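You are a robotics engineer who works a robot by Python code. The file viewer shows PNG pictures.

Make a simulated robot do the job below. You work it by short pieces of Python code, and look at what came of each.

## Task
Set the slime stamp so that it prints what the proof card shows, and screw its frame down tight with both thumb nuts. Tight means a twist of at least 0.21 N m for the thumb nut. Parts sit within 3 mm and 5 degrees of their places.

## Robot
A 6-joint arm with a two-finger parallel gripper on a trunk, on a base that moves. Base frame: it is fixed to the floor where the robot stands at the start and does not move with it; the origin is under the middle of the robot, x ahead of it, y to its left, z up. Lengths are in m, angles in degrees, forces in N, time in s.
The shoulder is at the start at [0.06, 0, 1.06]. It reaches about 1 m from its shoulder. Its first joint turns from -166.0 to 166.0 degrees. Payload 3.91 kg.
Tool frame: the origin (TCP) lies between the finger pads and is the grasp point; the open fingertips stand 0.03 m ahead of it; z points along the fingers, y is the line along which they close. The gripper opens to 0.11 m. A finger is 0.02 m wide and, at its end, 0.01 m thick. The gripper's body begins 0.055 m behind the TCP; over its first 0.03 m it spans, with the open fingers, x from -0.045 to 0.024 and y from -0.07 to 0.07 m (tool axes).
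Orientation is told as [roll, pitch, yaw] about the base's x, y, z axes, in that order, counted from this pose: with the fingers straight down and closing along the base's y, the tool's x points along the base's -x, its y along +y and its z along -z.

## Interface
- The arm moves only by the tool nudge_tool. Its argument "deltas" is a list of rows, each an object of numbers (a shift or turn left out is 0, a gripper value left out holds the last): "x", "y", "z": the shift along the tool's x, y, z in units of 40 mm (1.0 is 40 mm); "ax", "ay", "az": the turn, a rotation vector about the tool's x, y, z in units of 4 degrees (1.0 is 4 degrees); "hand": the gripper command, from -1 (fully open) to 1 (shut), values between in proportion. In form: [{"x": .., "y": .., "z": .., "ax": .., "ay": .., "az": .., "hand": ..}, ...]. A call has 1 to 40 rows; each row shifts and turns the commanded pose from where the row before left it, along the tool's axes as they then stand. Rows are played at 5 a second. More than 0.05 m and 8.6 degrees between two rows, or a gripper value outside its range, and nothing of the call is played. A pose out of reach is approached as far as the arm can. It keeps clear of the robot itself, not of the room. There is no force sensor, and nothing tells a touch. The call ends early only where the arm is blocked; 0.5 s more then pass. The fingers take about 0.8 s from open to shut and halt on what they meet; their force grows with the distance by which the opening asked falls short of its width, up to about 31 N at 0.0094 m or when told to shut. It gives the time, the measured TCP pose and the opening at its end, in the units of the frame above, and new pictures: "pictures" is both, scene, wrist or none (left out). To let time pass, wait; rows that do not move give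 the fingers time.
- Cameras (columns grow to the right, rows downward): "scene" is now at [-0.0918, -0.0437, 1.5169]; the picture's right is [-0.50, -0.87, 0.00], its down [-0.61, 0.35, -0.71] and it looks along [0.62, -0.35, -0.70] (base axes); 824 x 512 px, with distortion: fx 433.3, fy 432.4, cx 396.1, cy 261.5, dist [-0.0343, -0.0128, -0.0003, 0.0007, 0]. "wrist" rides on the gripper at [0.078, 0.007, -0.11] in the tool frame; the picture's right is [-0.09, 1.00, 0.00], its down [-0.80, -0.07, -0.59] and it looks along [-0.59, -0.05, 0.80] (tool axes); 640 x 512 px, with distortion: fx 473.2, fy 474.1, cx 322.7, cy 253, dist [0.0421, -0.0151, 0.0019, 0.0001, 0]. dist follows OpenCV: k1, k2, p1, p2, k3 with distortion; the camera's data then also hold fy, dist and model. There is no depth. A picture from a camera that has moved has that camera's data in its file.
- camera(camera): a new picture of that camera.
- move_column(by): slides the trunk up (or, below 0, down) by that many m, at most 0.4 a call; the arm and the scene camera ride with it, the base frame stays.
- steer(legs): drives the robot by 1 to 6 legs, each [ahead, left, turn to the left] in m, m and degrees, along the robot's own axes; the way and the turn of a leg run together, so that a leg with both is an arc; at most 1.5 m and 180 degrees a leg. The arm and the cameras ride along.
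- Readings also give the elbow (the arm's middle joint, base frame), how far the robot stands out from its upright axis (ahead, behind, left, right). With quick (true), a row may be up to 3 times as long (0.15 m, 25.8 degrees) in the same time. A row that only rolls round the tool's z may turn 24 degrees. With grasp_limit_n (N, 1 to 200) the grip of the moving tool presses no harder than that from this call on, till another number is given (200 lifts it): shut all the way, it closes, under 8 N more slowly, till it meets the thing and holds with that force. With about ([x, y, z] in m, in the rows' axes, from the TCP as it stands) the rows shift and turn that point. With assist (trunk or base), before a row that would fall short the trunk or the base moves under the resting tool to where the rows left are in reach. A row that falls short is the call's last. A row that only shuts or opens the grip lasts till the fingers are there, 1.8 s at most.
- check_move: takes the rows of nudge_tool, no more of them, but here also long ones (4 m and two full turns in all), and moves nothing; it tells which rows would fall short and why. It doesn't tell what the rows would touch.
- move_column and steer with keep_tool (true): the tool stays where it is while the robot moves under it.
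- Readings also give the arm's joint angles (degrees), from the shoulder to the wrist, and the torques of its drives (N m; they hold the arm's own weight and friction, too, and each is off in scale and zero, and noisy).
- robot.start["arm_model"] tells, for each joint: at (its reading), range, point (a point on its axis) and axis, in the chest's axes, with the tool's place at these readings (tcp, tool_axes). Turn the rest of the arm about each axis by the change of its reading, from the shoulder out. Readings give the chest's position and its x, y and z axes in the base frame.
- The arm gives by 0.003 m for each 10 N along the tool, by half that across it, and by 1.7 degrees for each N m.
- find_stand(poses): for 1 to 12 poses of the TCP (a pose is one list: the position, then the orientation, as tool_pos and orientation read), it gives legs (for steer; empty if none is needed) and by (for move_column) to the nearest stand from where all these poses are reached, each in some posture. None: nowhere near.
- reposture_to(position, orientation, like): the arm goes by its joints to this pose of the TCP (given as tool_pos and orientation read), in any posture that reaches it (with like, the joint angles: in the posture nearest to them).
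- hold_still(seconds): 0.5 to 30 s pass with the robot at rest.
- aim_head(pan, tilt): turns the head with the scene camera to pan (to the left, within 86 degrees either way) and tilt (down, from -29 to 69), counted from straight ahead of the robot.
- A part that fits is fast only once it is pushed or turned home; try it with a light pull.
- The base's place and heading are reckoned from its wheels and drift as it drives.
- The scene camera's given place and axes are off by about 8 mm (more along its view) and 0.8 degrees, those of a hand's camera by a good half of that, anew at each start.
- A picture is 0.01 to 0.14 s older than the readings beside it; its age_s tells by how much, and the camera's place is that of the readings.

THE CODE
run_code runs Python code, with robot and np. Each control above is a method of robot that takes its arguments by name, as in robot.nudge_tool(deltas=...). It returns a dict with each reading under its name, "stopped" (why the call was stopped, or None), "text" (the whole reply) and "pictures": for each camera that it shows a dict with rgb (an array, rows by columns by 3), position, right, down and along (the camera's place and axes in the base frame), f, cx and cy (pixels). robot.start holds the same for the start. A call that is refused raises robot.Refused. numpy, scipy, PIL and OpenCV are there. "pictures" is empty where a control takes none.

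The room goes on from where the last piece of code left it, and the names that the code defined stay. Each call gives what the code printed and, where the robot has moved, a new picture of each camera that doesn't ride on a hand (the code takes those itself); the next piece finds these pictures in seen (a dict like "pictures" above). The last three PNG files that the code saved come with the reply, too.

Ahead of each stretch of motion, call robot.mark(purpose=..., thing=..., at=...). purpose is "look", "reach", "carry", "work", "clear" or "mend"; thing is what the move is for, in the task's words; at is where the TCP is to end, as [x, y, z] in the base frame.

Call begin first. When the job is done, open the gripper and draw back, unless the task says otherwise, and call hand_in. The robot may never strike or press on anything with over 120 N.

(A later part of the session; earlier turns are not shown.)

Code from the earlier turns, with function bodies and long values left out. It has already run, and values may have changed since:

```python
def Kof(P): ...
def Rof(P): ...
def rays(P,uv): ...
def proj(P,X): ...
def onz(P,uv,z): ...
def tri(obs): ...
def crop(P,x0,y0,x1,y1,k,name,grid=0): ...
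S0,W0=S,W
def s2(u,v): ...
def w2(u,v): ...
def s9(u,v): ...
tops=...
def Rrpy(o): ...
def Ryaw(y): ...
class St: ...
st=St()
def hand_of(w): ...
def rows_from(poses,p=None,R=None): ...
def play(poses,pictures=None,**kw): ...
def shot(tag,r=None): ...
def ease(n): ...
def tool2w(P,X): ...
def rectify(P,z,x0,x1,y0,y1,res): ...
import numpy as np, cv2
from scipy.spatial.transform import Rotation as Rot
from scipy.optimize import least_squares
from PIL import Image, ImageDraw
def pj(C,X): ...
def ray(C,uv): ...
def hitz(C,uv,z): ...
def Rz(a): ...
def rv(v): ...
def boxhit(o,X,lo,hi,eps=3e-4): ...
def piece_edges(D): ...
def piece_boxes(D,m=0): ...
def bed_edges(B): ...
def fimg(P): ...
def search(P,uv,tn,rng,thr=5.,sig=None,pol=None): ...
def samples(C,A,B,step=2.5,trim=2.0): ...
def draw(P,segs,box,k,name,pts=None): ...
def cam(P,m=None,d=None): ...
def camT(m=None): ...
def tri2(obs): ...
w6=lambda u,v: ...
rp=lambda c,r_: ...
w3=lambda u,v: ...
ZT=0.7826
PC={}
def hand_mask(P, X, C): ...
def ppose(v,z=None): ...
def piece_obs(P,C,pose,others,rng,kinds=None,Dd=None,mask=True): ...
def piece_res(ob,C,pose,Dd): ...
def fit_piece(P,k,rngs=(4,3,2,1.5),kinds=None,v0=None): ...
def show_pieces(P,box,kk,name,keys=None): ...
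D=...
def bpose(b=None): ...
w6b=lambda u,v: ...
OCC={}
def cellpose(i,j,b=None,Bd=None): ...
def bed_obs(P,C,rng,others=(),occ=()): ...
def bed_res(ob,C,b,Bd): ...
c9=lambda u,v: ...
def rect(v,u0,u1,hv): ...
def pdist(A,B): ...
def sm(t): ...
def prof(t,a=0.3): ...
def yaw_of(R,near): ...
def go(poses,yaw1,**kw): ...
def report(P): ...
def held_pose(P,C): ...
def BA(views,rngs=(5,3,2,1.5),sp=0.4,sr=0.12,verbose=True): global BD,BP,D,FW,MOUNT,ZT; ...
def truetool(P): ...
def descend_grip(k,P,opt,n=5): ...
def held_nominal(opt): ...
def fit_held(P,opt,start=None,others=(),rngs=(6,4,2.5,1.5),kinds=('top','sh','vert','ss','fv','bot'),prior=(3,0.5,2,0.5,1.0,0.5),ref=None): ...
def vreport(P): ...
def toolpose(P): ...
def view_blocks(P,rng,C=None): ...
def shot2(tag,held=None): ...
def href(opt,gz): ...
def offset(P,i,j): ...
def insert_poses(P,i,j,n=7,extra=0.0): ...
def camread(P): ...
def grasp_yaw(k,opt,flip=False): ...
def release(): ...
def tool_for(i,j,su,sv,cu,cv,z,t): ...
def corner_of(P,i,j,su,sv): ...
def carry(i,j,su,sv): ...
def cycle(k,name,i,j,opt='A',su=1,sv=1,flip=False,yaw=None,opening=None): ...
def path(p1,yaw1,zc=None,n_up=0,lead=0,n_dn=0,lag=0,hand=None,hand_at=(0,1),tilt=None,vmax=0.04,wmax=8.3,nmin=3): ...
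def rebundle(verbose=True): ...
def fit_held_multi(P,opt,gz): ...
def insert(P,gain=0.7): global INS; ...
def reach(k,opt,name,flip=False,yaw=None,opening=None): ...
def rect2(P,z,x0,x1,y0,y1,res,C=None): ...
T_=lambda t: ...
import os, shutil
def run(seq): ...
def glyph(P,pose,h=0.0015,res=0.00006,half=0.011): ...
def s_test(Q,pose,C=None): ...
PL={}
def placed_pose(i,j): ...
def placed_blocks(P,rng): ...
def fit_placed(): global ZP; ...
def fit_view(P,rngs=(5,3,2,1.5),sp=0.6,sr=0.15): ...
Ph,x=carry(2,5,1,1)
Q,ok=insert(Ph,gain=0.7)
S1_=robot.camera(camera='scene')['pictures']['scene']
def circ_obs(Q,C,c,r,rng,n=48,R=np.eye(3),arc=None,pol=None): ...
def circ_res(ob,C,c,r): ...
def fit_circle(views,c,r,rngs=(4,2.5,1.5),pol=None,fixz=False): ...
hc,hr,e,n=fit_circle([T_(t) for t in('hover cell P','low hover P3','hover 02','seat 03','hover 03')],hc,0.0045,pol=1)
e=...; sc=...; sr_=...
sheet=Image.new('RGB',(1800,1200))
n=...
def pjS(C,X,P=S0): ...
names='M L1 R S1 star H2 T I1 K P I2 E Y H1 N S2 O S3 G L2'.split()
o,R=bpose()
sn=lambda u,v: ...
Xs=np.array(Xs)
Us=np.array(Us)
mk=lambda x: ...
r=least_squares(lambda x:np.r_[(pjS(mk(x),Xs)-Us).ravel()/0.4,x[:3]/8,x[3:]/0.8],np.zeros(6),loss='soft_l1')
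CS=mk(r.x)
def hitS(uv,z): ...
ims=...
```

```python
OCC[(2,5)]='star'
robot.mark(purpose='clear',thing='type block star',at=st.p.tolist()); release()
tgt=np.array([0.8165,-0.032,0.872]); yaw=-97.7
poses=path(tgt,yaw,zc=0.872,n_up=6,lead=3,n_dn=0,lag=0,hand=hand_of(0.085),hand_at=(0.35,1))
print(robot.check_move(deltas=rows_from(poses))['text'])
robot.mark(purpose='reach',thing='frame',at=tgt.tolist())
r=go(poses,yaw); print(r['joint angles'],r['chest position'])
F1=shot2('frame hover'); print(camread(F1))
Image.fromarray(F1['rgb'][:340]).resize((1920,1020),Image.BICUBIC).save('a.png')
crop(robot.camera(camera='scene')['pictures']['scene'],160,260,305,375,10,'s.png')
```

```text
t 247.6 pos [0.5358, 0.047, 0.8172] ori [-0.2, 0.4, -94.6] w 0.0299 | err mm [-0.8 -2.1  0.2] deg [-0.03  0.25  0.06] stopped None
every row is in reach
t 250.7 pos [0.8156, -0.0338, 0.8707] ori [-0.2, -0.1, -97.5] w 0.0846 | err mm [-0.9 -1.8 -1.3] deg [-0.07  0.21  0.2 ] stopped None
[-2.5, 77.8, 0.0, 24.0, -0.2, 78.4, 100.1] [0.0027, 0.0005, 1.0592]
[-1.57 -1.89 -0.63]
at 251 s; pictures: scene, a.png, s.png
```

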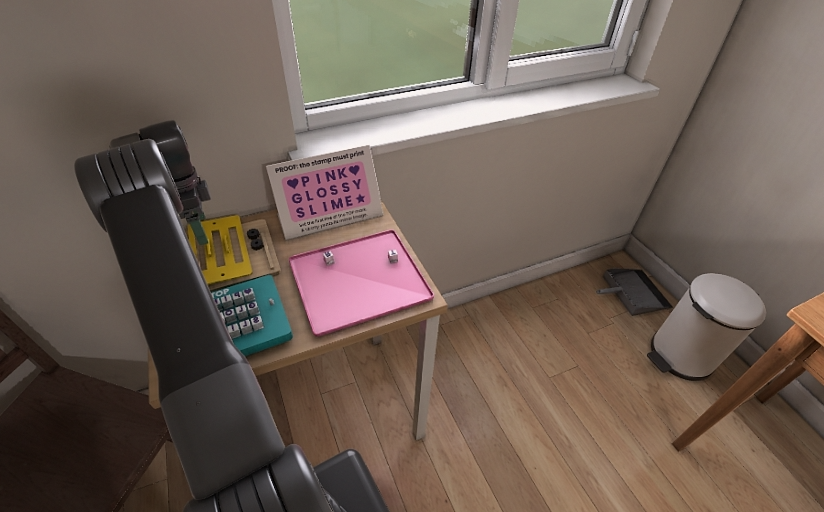

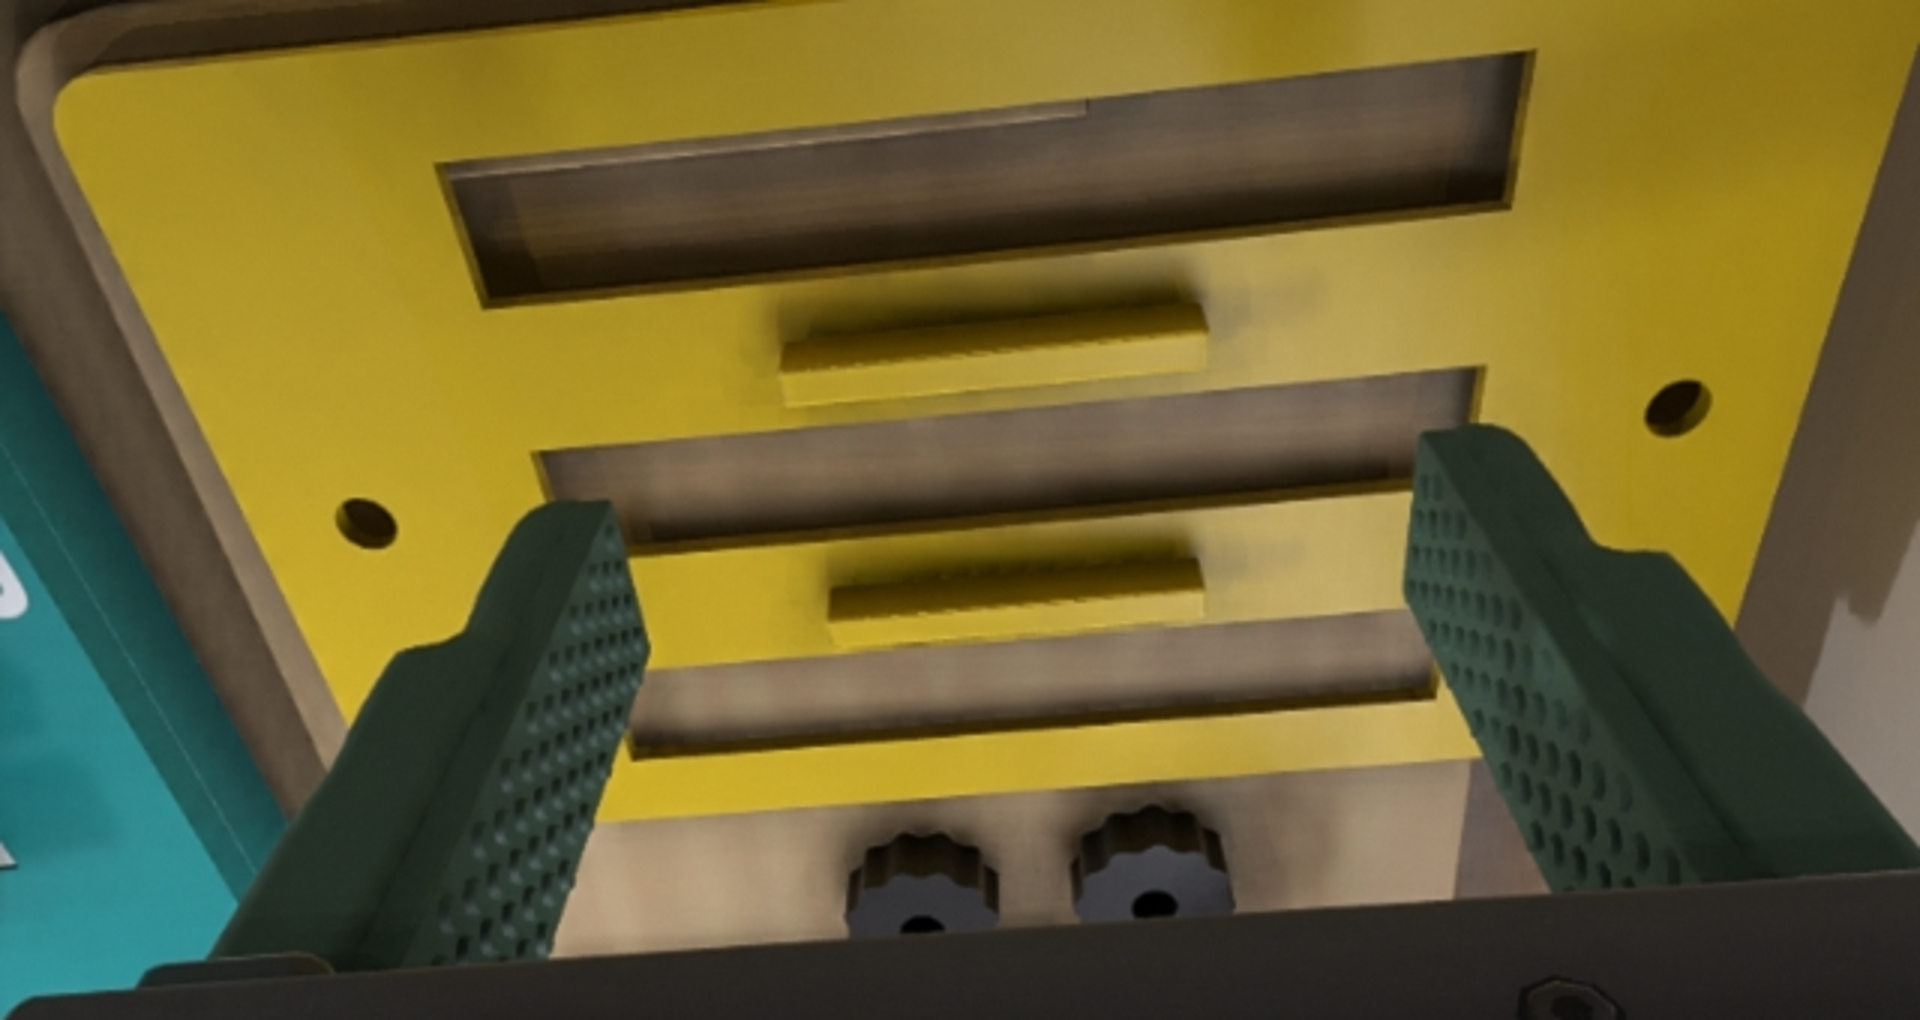

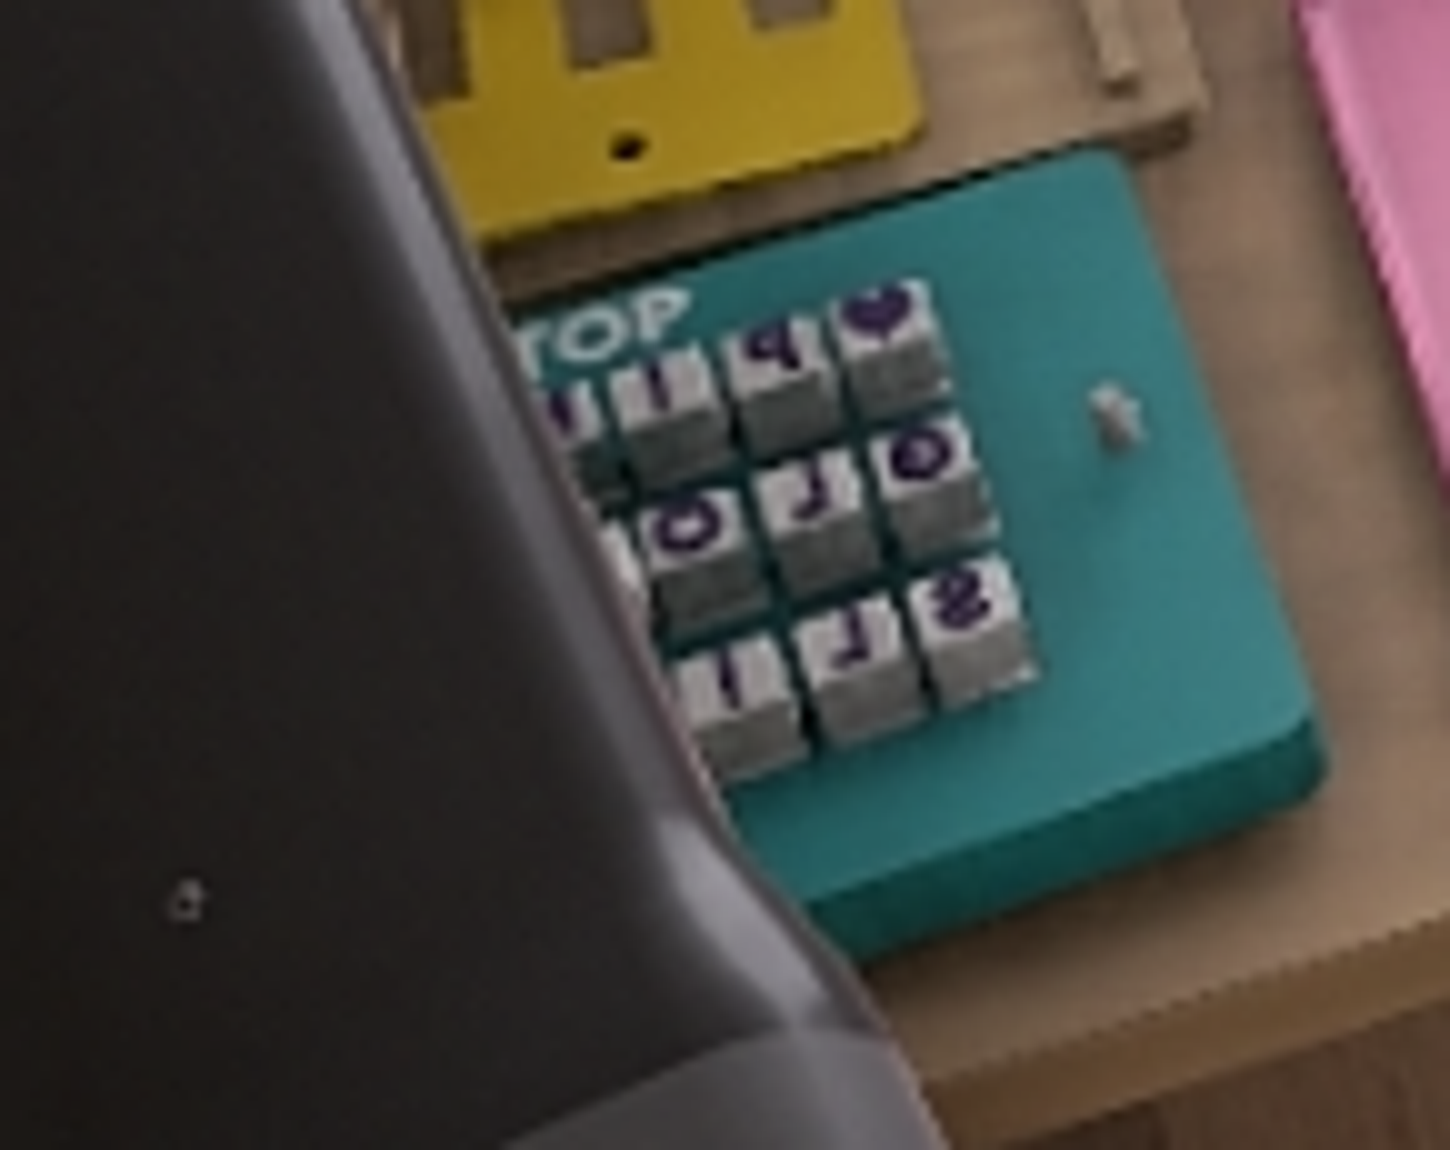

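```python
FD=dict(sl=0.072,sw=0.010,hr=0.00455,rl=0.030,rw=0.003,rh=0.010,th=0.004,W=0.065,L=0.118)
def frame_pts(F,step=0.002):
    """sample points, tangents and outward (into-material) directions of the frame's top-face edges"""
    X=[];T=[];K=[]
    def seg(a,b,k,n):
        a=np.array(a,float);b=np.array(b,float)
        for t in (np.arange(n)+0.5)/n: X.append(a+(b-a)*(0.04+0.92*t)); T.append((b-a)/np.linalg.norm(b-a)); K.append(k)
    for i in(-1,0,1):
        for s in(-1,1):
            seg((-F['sl'],i*0.042+s*F['sw'],0),(F['sl'],i*0.042+s*F['sw'],0),'slot',40)
            seg((s*F['sl'],i*0.042-F['sw']*0.85,0),(s*F['sl'],i*0.042+F['sw']*0.85,0),'slot',12)
    for s in(-1,1):
        for a in np.linspace(0,2*np.pi,36,endpoint=False):
            X.append(np.array([s*0.1+F['hr']*np.cos(a),F['hr']*np.sin(a),0]));T.append(np.array([-np.sin(a),np.cos(a),0]));K.append('hole')
        seg((-F['L']+0.008,s*F['W'],0),(F['L']-0.008,s*F['W'],0),'out',40); seg((s*F['L'],-F['W']+0.008,0),(s*F['L'],F['W']-0.008,0),'out',25)
    return np.array(X),np.array(T),np.array(K)
def rib_boxes(F,m=0): return [(np.array([-F['rl']-m,s*0.021-F['rw']-m,0.0003]),np.array([F['rl']+m,s*0.021+F['rw']+m,F['rh']+m])) for s in(-1,1)]
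def frame_obs(Q,C,pose,rng,others=()):
    o,R=pose; Xl,Tl,K=frame_pts(FD); X=Xl@R.T+o; hid=hand_mask(Q,X,C)
    for lo,hi in rib_boxes(FD,0.0012): hid|=boxhit((C[0]-o)@R,Xl,lo,hi)
    for (o2,R2) in others:
        for lo,hi in piece_boxes(D,0.002): hid|=boxhit((C[0]-o2)@R2,(X-o2)@R2,lo,hi)
    I=np.where(~hid)[0]; uv=pj(C,X[I]); tn=pj(C,X[I]+Tl[I]@R.T*1e-4)-uv; tn/=np.linalg.norm(tn,axis=1)[:,None]
    m,n,ok,g=search(Q,uv,tn,rng); return dict(I=I[ok],m=m[ok],n=n[ok],all=uv)
def frame_res(ob,C,pose,F):
    o,R=pose; return ((pj(C,frame_pts(F)[0][ob['I']]@R.T+o)-ob['m'])*ob['n']).sum(1)
C=cam(F1)
p3=lambda u,v:((u+.5)/3-.5,(v+.5)/3-.5)
Xl=np.array([(-.1,0,0),(.1,0,0),(-.072,.052,0),(.072,.052,0),(-.072,.032,0),(.072,.032,0),(-.072,.01,0),(.072,.01,0),(-.072,-.052,0),(.072,-.052,0)])
U=np.array([p3(*p) for p in((366,523),(1678,407),(435,164),(1536,49),(483,310),(1510,208),(530,452),(1486,365),(632,761),(1436,698))])
FP=(np.array([0.814,-0.053,0.7788]),Rz(-7.7))
mv=lambda P_,x:(P_[0]+x[:3]*1e-3,rv(x[3:6])@P_[1])
r=least_squares(lambda x:(pj(C,Xl@mv(FP,x)[1].T+mv(FP,x)[0])-U).ravel(),np.zeros(6)); FP=mv(FP,r.x); print(r.fun.round(1))
keys=['sl','sw','hr','W','L']
for rng in(4,3,2,1.5):
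    ob=frame_obs(F1,C,FP,rng)
    Fm=lambda x:{**FD,**{k:FD[k]+x[6+i]*1e-3 for i,k in enumerate(keys)}}
    r=least_squares(lambda x:frame_res(ob,C,mv(FP,x),Fm(x)),np.zeros(11),loss='cauchy',f_scale=max(.4,rng/4)); FP=mv(FP,r.x); FD=Fm(r.x)
print(FP[0].round(4),Rot.from_matrix(FP[1]).as_euler('ZYX',degrees=True).round(2),{k:round(v*1e3,2) for k,v in FD.items()},np.median(abs(r.fun)))
print('near hole',(FP[0]+FP[1]@[-.1,0,0]).round(4),hc.round(4))
# ribs and plate thickness from picked corners
def ribpts(x):
    rl,rw,rh,th=x*1e-3; P_=[]
    for b in(0.021,-0.021):
        P_+=[(-rl,b+rw,0),(rl,b+rw,0),(-rl,b+rw,rh),(rl,b+rw,rh),(-rl,b-rw,rh),(rl,b-rw,rh)]
    return np.array(P_)
U=np.array([p3(*p) for p in((783,345),(1200,302),(780,373),(1209,330),(786,407),(1205,367),(830,590),(1198,558),(829,619),(1204,588),(833,648),(1201,618))])
r=least_squares(lambda x:(pj(C,ribpts(x)@FP[1].T+FP[0])-U).ravel(),np.array([30,3,10,4.])); print('rib',r.x.round(2),r.fun.round(1))
FD.update(rl=r.x[0]*1e-3,rw=r.x[1]*1e-3,rh=r.x[2]*1e-3)
low=np.array([(a,i*0.042-FD['sw'],-0.004) for a in np.linspace(-.06,.06,20) for i in(-1,0,1)])
draw(F1,[(ob['all'],(255,0,0)),(pj(C,ribpts(r.x)@FP[1].T+FP[0]),(0,0,255)),(pj(C,low@FP[1].T+FP[0]),(0,255,0))],(230,80,450,320),7,'a.png')
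```

```text
[ 2.   0.1 -2.   0.2 -0.6  0.   0.2 -0.1 -0.4  0.1  0.6  0.5 -0.7 -0.5
  0.9 -0.8 -0.9  0.2  1.   0.3]
[ 0.8125 -0.0505  0.7811] [-7.23 -0.19  4.14] {'sl': np.float64(71.16), 'sw': np.float64(9.95), 'hr': np.float64(4.56), 'rl': 30.0, 'rw': 3.0, 'rh': 10.0, 'th': 4.0, 'W': np.float64(65.98), 'L': np.float64(118.03)} 0.0827620643402951
near hole [ 0.7133 -0.0379  0.7807] [ 0.713  -0.039   0.7788]
rib [29.53  2.51  9.77  4.  ] [ 0.7 -1.3 -0.4  0.1 -0.5 -0.5 -0.4  0.5 -0.3 -0.7  0.7 -0.2  0.5 -1.2
 -0.8 -0.7 -0.6  0.6 -0.2  0.7 -0.3 -0.5  0.7 -0.5]
at 251 s; pictures: a.png
```

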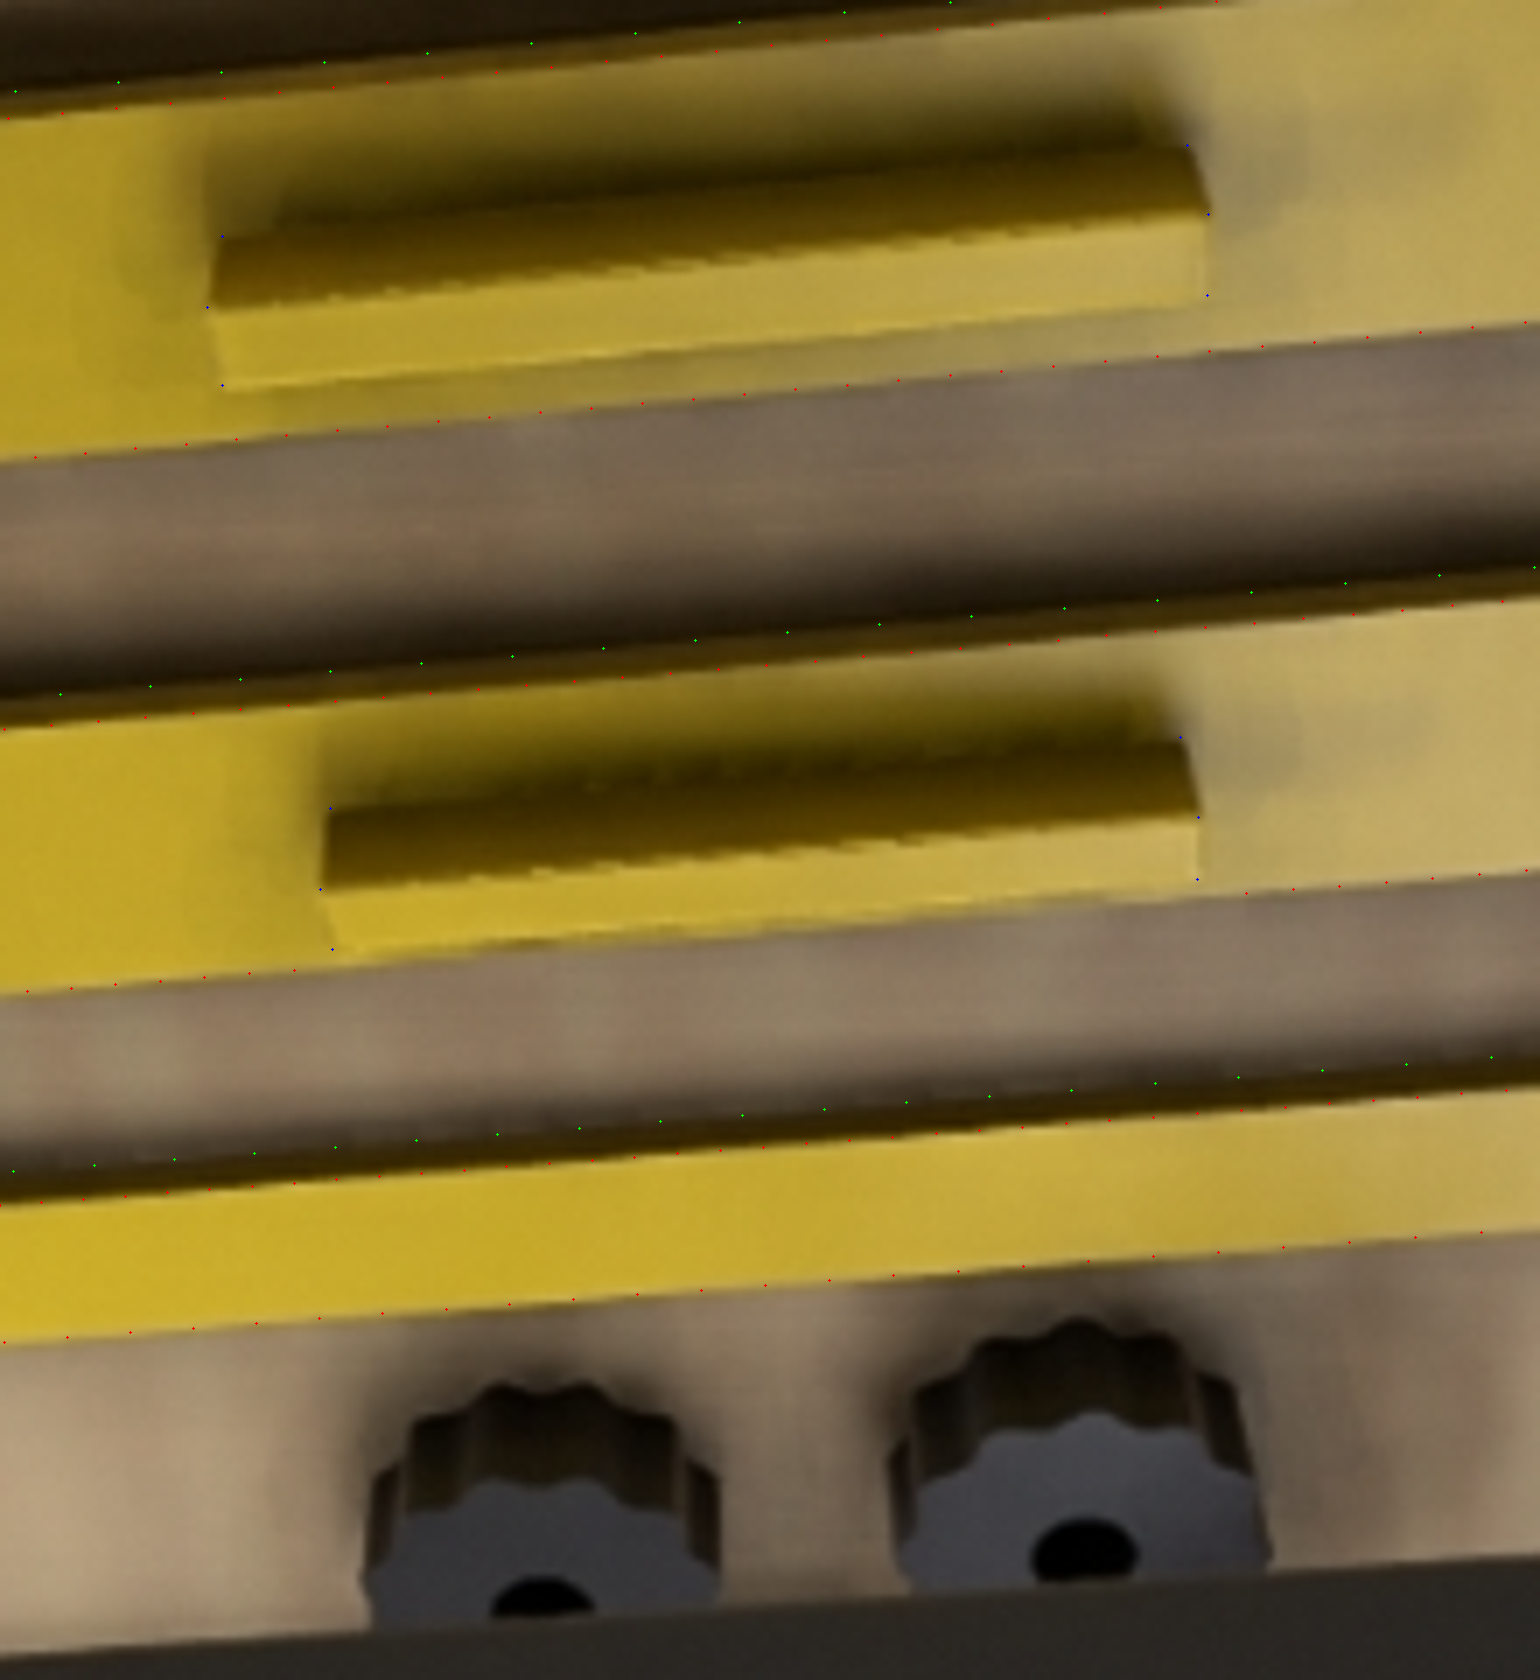

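```python
FD['th']=0.003
o,R=FP; ax=R[:,0]; zt=-R[:,2]; Rg=np.c_[np.cross(ax,zt),ax,zt]; pg=o+R@[0,0.021,0.0318]
yaw=yaw_of(Rg,-97); tilt=np.degrees(Rot.from_matrix(Ryaw(yaw).T@Rg).as_rotvec()); print(pg,yaw,tilt)
p0=st.p.copy(); Ra=st.R.copy(); w=Rot.from_matrix(Rg@Ra.T).as_rotvec(); n=7; poses=[]
for i in range(1,n+1):
    a=float(sm(i/(n-2))); b=float(sm(i/n))
    poses.append((p0+(pg-p0)*[a,a,b],Rot.from_rotvec(w*a).as_matrix()@Ra,hand_of(0.074)))
print(robot.check_move(deltas=rows_from(poses))['text'])
robot.mark(purpose='reach',thing='frame',at=pg.tolist())
r=go(poses,yaw)
F2=shot2('frame pre'); CT=camT()
def fit_frame_tool(Q,pose,others=(),rngs=(7,4,2.5,1.5)):
    """frame pose in the tool frame"""
    C=cam(Q); pt,Rt=truetool(Q); W_=(pt+Rt@pose[0],Rt@pose[1])
    for rng in rngs:
        ob=frame_obs(Q,C,W_,rng,others)
        r=least_squares(lambda x:frame_res(ob,C,mv(W_,x),FD),np.zeros(6),loss='cauchy',f_scale=max(.4,rng/4)); W_=mv(W_,r.x)
    h=(Rt.T@(W_[0]-pt),Rt.T@W_[1]); print('rib in tool mm',((h[0]+h[1]@[0,0.021,0])*1e3).round(2),'turn',np.degrees(Rot.from_matrix(h[1]@FN[1].T).as_rotvec()).round(2),'res',np.median(abs(r.fun)).round(2),len(r.fun))
    return h,ob
FN=(Rg.T@(o-pg),Rg.T@R)
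FH,ob=fit_frame_tool(F2,FN)
draw(F2,[(ob['all'],(255,0,0))],(0,0,640,340),3,'a.png')
```

```text
[ 0.81471411 -0.03197787  0.81428831] -97.22029636834722 [-0.19513795  4.13875057  0.00705095]
every row is in reach
t 252.4 pos [0.8142, -0.0336, 0.8129] ori [0.1, 3.8, -97.2] w 0.0737 | err mm [-0.5 -1.6 -1.4] deg [-0.32  0.14  0.03] stopped None
rib in tool mm [-0.53 -0.93 32.7 ] turn [ 0.2  -0.02 -0.17] res 0.07 262
at 252 s; pictures: scene, a.png
```

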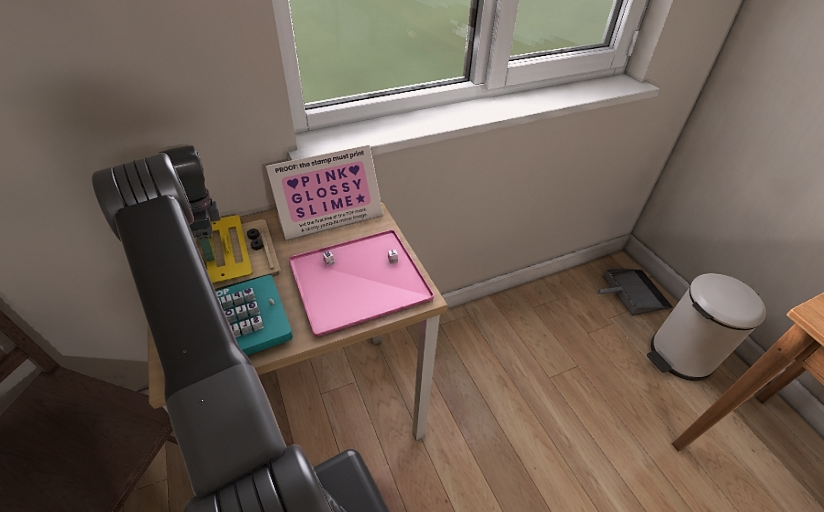

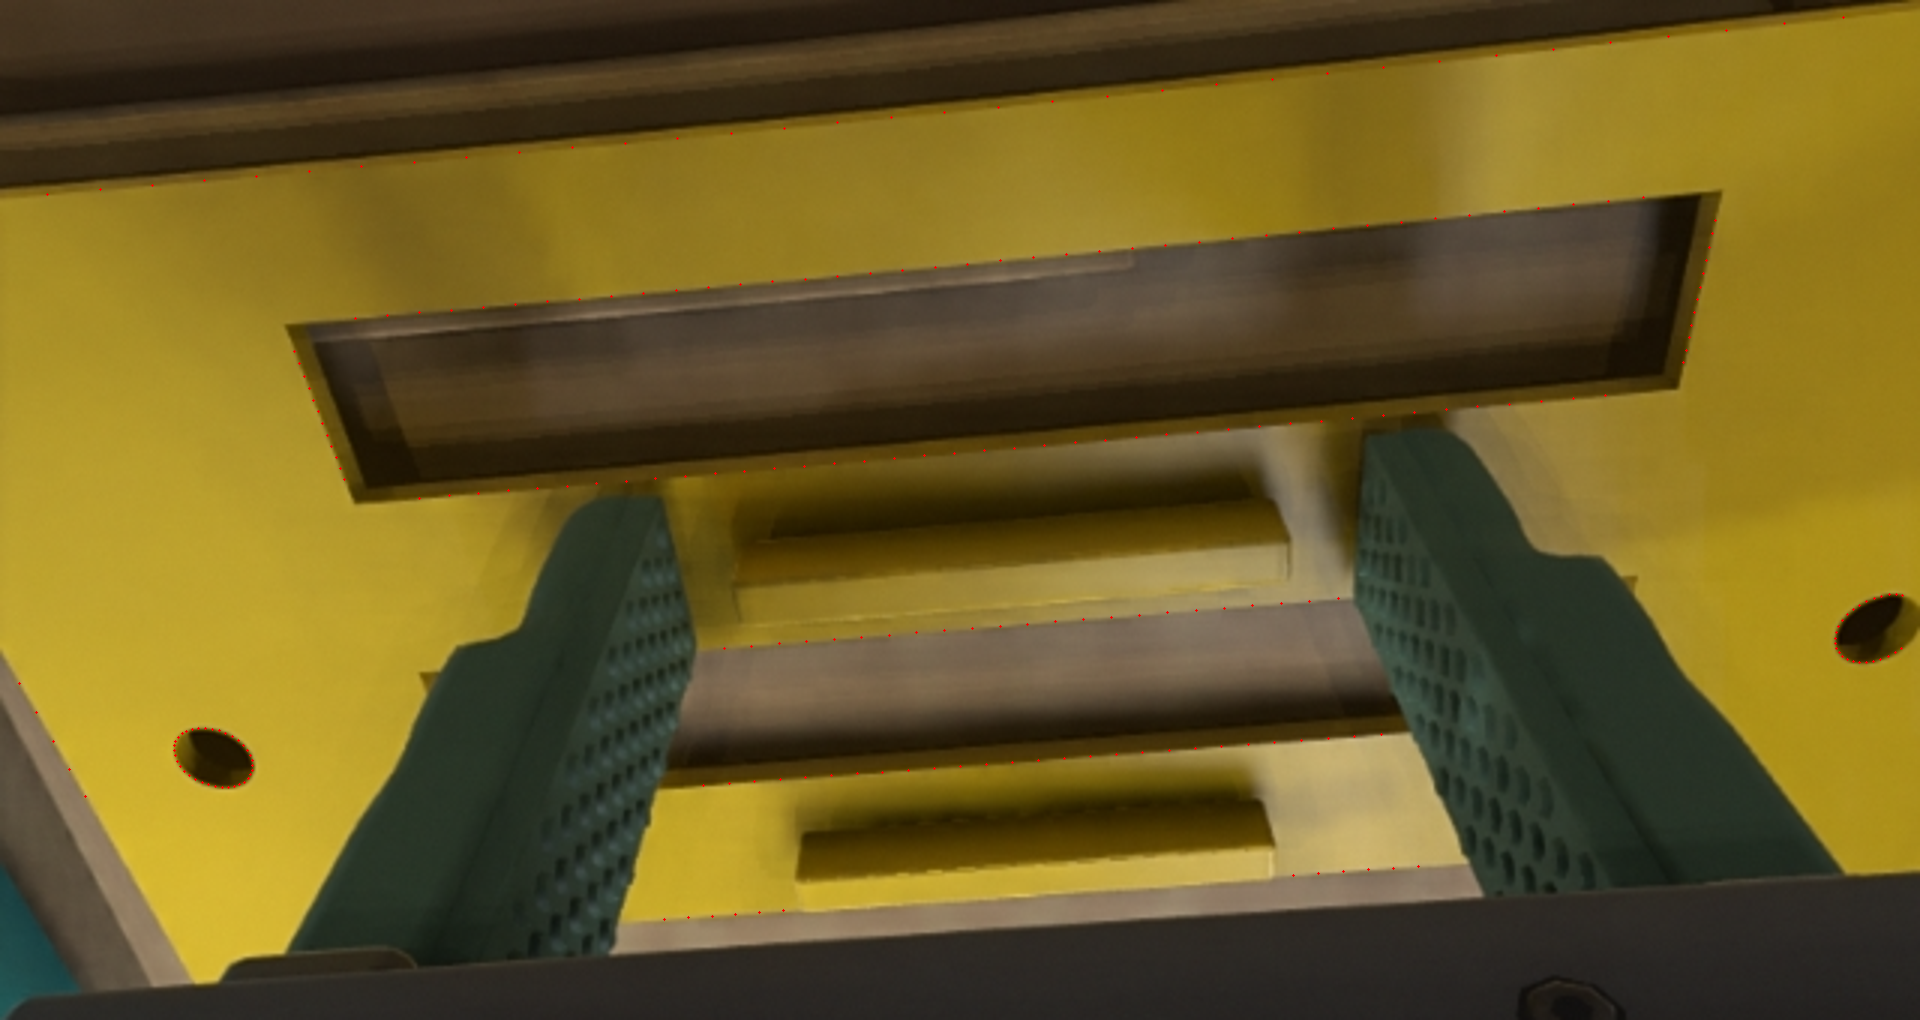

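```python
p1=st.p+st.R@np.array([-0.0005,-0.0007,0.0014])
robot.mark(purpose='reach',thing='frame',at=p1.tolist())
r=go([(p1,st.R,None),(p1,st.R,1.0)],st.yaw)
F3=shot2('frame grip'); FH,ob=fit_frame_tool(F3,FN)
assert 0.054<r['width']<0.062
p0=st.p.copy(); Ra=st.R.copy(); Rl=Ryaw(st.yaw); w=Rot.from_matrix(Rl@Ra.T).as_rotvec(); p2=p0+[0,0,0.028]; n=6
poses=[(p0+(p2-p0)*float(sm(i/n)),Rot.from_rotvec(w*float(sm((i-1)/(n-1)))).as_matrix()@Ra,None) for i in range(1,n+1)]
robot.mark(purpose='carry',thing='frame',at=p2.tolist())
r=go(poses,st.yaw); print(r['joint torques'])
F4=shot2('frame lifted'); FH,ob=fit_frame_tool(F4,FH)
draw(F4,[(ob['all'],(255,0,0))],(0,0,640,340),3,'a.png')
```

```text
t 253.7 pos [0.8138, -0.0327, 0.8122] ori [0.0, 3.8, -97.4] w 0.0593 | err mm [-0.2 -0.4 -0.7] deg [-0.31  0.24 -0.17] stopped None
rib in tool mm [ 0.25 -0.11 31.24] turn [ 0.12  0.05 -0.14] res 0.08 244
t 255.1 pos [0.8127, -0.0339, 0.8388] ori [-0.1, 0.0, -97.4] w 0.0593 | err mm [-1.3 -1.6 -2.1] deg [ 0.01  0.1  -0.18] stopped None
[-0.1, -25.87, -0.38, -12.8, -1.43, 0.0, 0.02]
rib in tool mm [ 0.23 -0.1  31.24] turn [ 0.14  0.06 -0.13] res 0.09 242
at 255 s; pictures: scene, a.png
```

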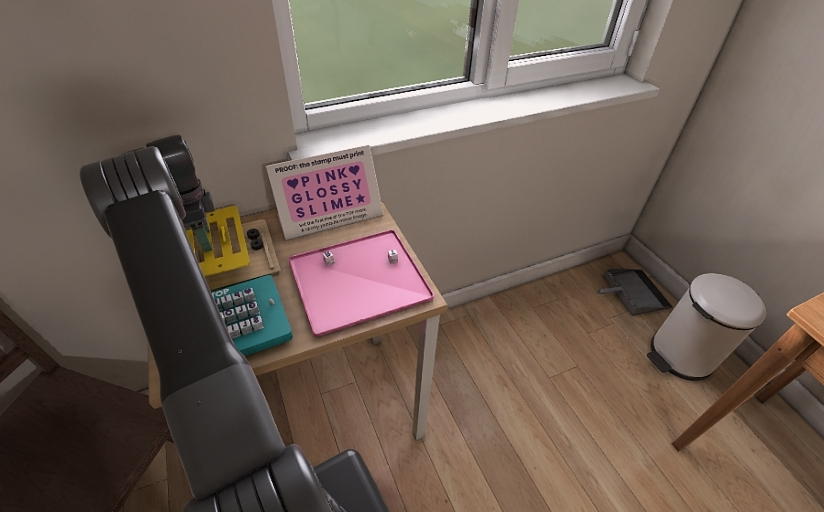

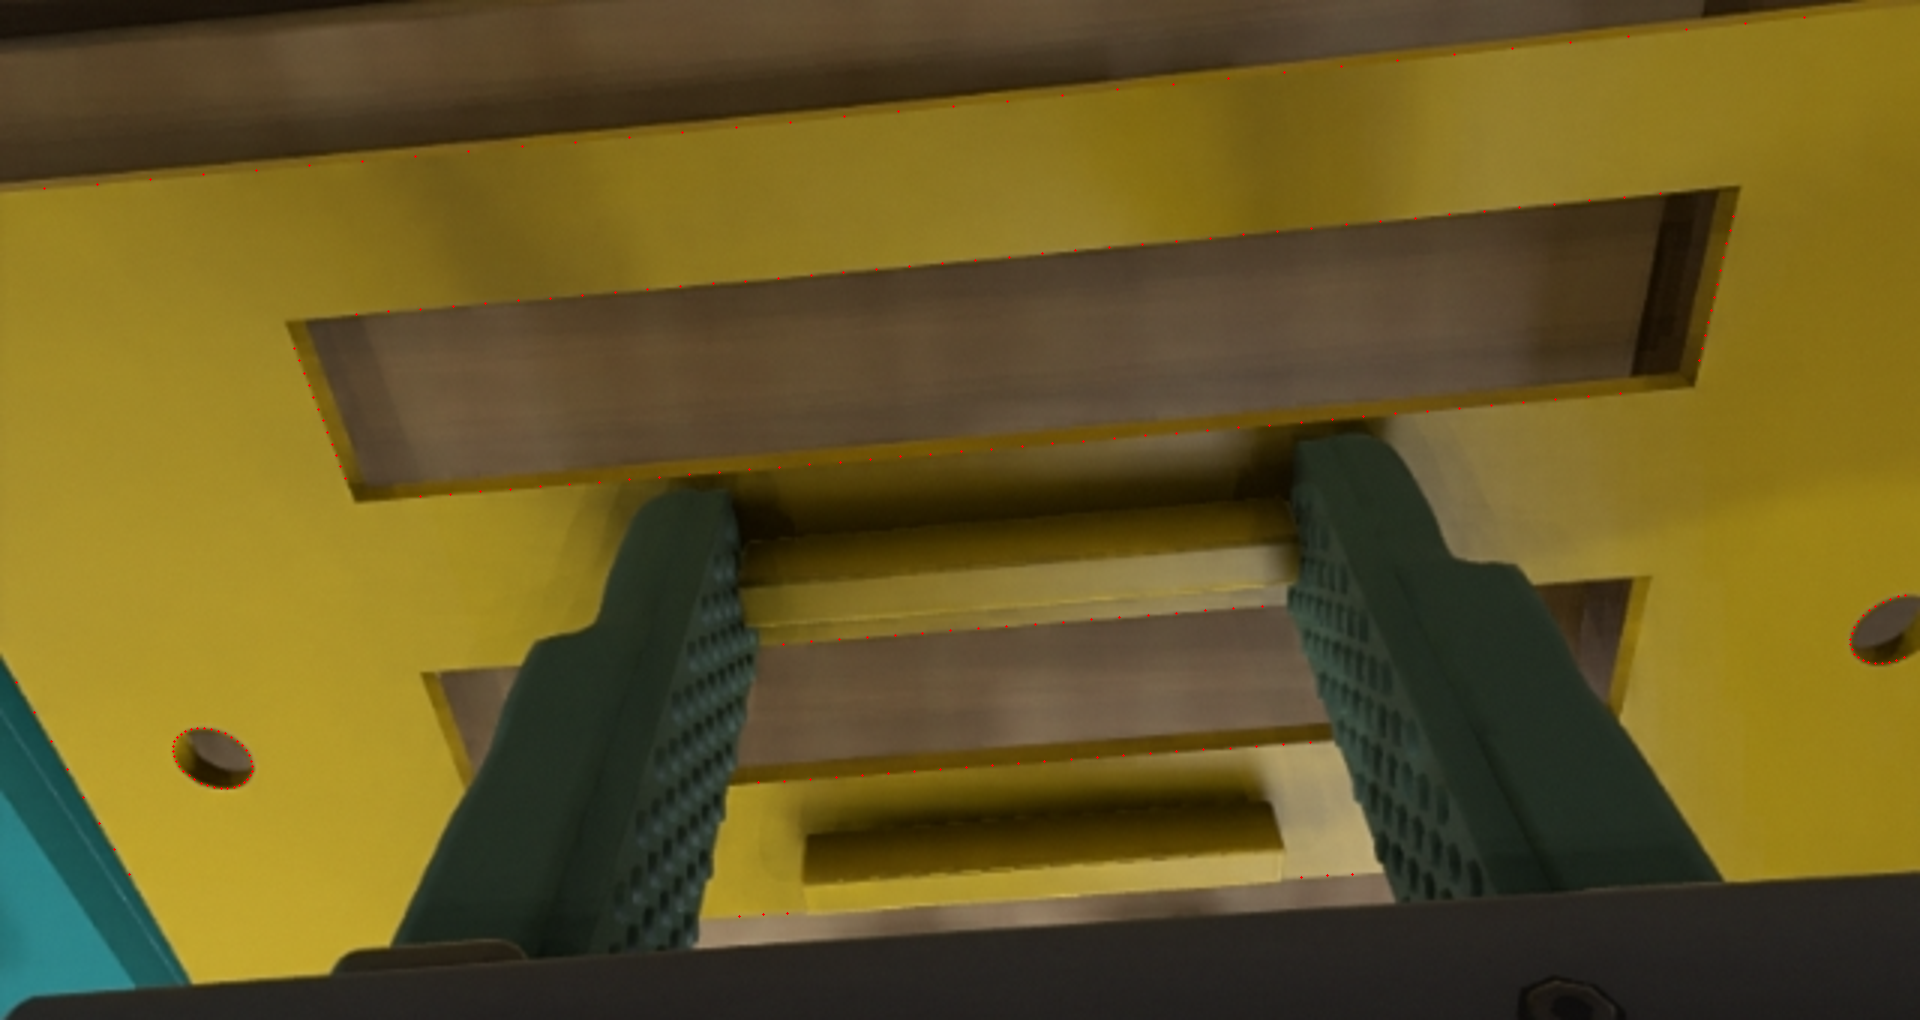

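```python
def frame_tool(u,v,z,dyaw=0):
    o,R=bpose(); Rf=R@Rz(90+dyaw); of=o+R@np.array([u,v,z+FD['th']*1e3])*1e-3
    Rt=Rf@FH[1].T; return of-Rt@FH[0],Rt
p,R=frame_tool(0,0,23); yaw=yaw_of(R,-5); tilt=np.degrees(Rot.from_matrix(Ryaw(yaw).T@R).as_rotvec()); print(p,yaw,tilt)
poses=path(p,yaw,zc=0.866,n_up=4,lead=1,n_dn=6,lag=2,tilt=tilt,vmax=0.03,wmax=7)
print(len(poses),robot.check_move(deltas=rows_from(poses))['text'])
robot.mark(purpose='carry',thing='frame',at=p.tolist())
r=go(poses,yaw)
F5=shot2('frame over bed'); pt,Rt=truetool(F5)
FH2,ob=fit_frame_tool(F5,FH,rngs=(2,1.5))
Image.fromarray(F5['rgb'][:340]).resize((1920,1020),Image.BICUBIC).save('a.png')
```

```text
[ 0.55305281 -0.01091369  0.84118782] -4.648843602116015 [-1.43482887e-01 -6.40146591e-02 -8.01543668e-05]
22 every row is in reach
t 260.0 pos [0.5534, -0.0121, 0.8401] ori [0.2, 0.1, -4.9] w 0.0593 | err mm [ 0.3 -1.2 -1.1] deg [ 0.07  0.16 -0.25] stopped None
rib in tool mm [ 0.22 -0.09 31.26] turn [ 0.14  0.08 -0.12] res 0.08 248
at 260 s; pictures: scene, a.png
```

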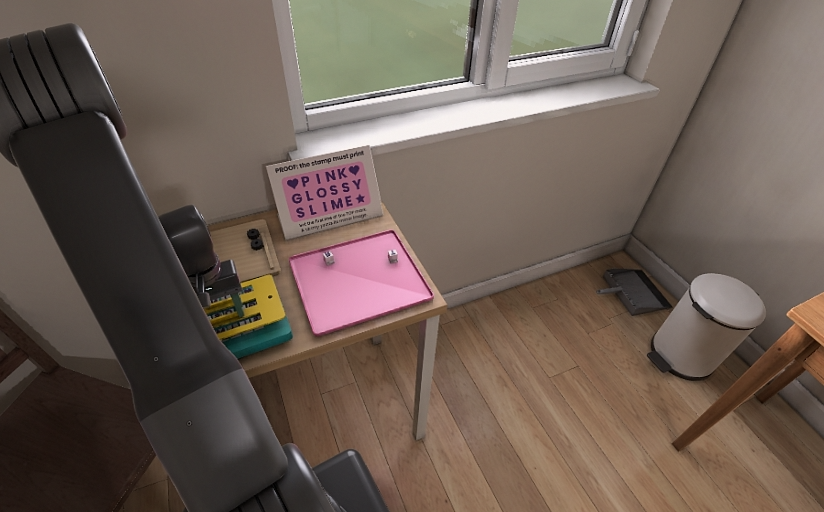

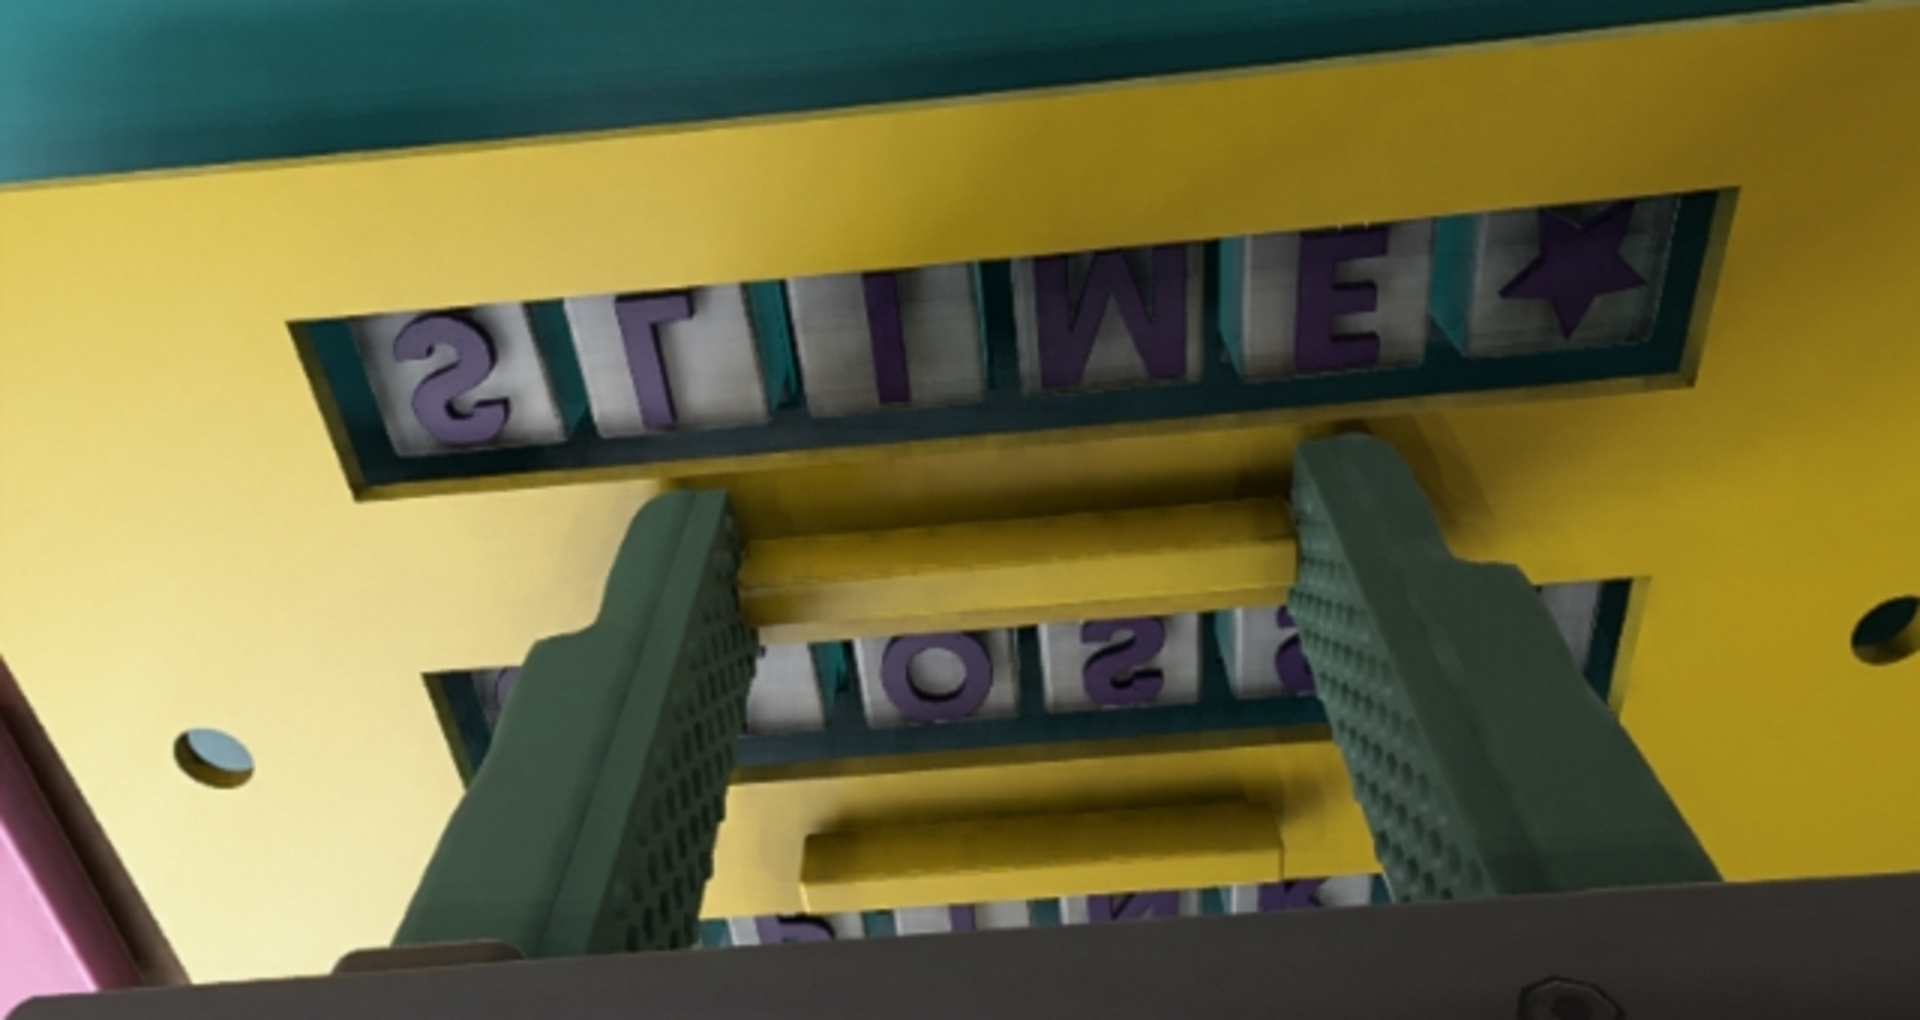

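```python
PL[(2,0)]=np.array([0,0.1,0]); PL[(2,5)]=np.array([-0.1,-0.15,0]); fit_placed()
def frame_hides(C,X,W_,m=0.0008):
    o,R=W_; c=(C[0]-o)@R; Y=(X-o)@R; h=np.zeros(len(X),bool)
    for z in(0,-FD['th']):
        t=(z-c[2])/(Y[:,2]-c[2]); q=c+(Y-c)*t[:,None]
        inslot=(abs(q[:,0])<FD['sl']-m)&(np.min(abs(q[:,1:2]-np.array([-.042,0,.042])),1)<FD['sw']-m)
        h|=(t<1)&~inslot&(abs(q[:,0])<FD['L']+m)&(abs(q[:,1])<FD['W']+m)
    for lo,hi in rib_boxes(FD,m): h|=boxhit(c,Y,lo,hi)
    return h
_hand_mask=hand_mask
def fit_view_frame(Q,held=None,world=None,rngs=(5,3,2,1.5),sp=1.0,sr=0.2,kinds=('top',)):
    global hand_mask
    for rng in rngs:
        C=cam(Q); pt,Rt=truetool(Q); W_=world if world is not None else (pt+Rt@held[0],Rt@held[1])
        hand_mask=lambda P,X,C:_hand_mask(P,X,C)|frame_hides(C,X,W_)
        try:
            pb=[]
            for c in OCC:
                o,R=placed_pose(*c); Y=(o-C[0])@C[1]
                if Y[2]<0.05 or abs(Y[0]/Y[2])>0.75 or abs(Y[1]/Y[2])>0.6: continue
                ob=piece_obs(Q,C,(o,R),[placed_pose(*e) for e in OCC if e!=c],rng,kinds=kinds)
                if ob and len(ob['idx'])>=6: pb.append((c,ob))
        finally: hand_mask=_hand_mask
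        pp={c:placed_pose(*c) for c,_ in pb}
        res=lambda d:np.concatenate([piece_res(ob,cam(Q,d=d),pp[c],D) for c,ob in pb])
        for _ in range(2):
            wt=0.5/np.sqrt(1+(res(Q['d'])/max(.6,rng/3))**2)
            Q['d']=least_squares(lambda d:np.r_[res(d)*wt,d/np.array([sp,sp,sp,sr,sr,sr])],Q['d']).x
    r=res(Q['d']); print(Q['tag'],'view d',Q['d'].round(2),'n',len(r),'res',np.median(abs(r)).round(2))
    return pb
def frame_offset(Q,held):
    pt,Rt=truetool(Q); o,R=bpose(); d=R.T@(pt+Rt@held[0]-o)*1e3-[0,0,FD['th']*1e3]; a=np.degrees(Rot.from_matrix(R.T@Rt@held[1]@Rz(-90)).as_rotvec())
    print('frame - bed (u,v,underside z)',d.round(2),'turn',a.round(2)); return d,a
FH=FH2
pb=fit_view_frame(F5,held=FH); d,a=frame_offset(F5,FH)
print({c:np.median(piece_res(ob,cam(F5),placed_pose(*c),D)).round(2) for c,ob in pb})
draw(F5,[(ob['all'],(0,255,0)) for c,ob in pb],(80,50,600,330),3,'a.png')
```

```text
top above bed 15.91 res 0.37 {(0, 0): [0.28, -0.03, 0.08], (0, 1): [-0.26, -0.35, -0.18], (0, 2): [0.37, -0.4, 0.31], (0, 3): [0.45, -0.46, 0.53], (0, 4): [-0.28, -0.35, 0.17], (0, 5): [0.05, 0.14, 0.28], (1, 0): [-0.26, -0.4, 0.25], (1, 1): [0.06, -0.63, -0.04], (1, 2): [0.33, 0.31, 0.13], (1, 3): [0.22, -0.44, -0.19], (1, 4): [0.36, -0.41, 0.49], (1, 5): [0.2, -0.33, 0.46], (2, 1): [-0.14, -0.45, -0.01], (2, 2): [-0.24, -0.63, 0.03], (2, 3): [-0.33, -0.25, 0.09], (2, 0): [0.0, 0.1, 0.0], (2, 5): [-0.1, -0.15, 0.0], (2, 4): [0.04, -0.02, 0.06]}
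frame over bed view d [-0.17 -0.24 -0.65 -0.05  0.06 -0.14] n 445 res 0.36
frame - bed (u,v,underside z) [-0.16 -0.32 22.3 ] turn [-0.04  0.08 -0.15]
{(1, 1): np.float64(-0.36), (1, 2): np.float64(-0.25), (1, 3): np.float64(-0.14), (1, 4): np.float64(0.33), (2, 1): np.float64(-0.06), (2, 2): np.float64(0.42), (2, 3): np.float64(-0.06), (2, 4): np.float64(-0.46), (2, 0): np.float64(-0.03), (2, 5): np.float64(0.44)}
at 260 s; pictures: a.png
```

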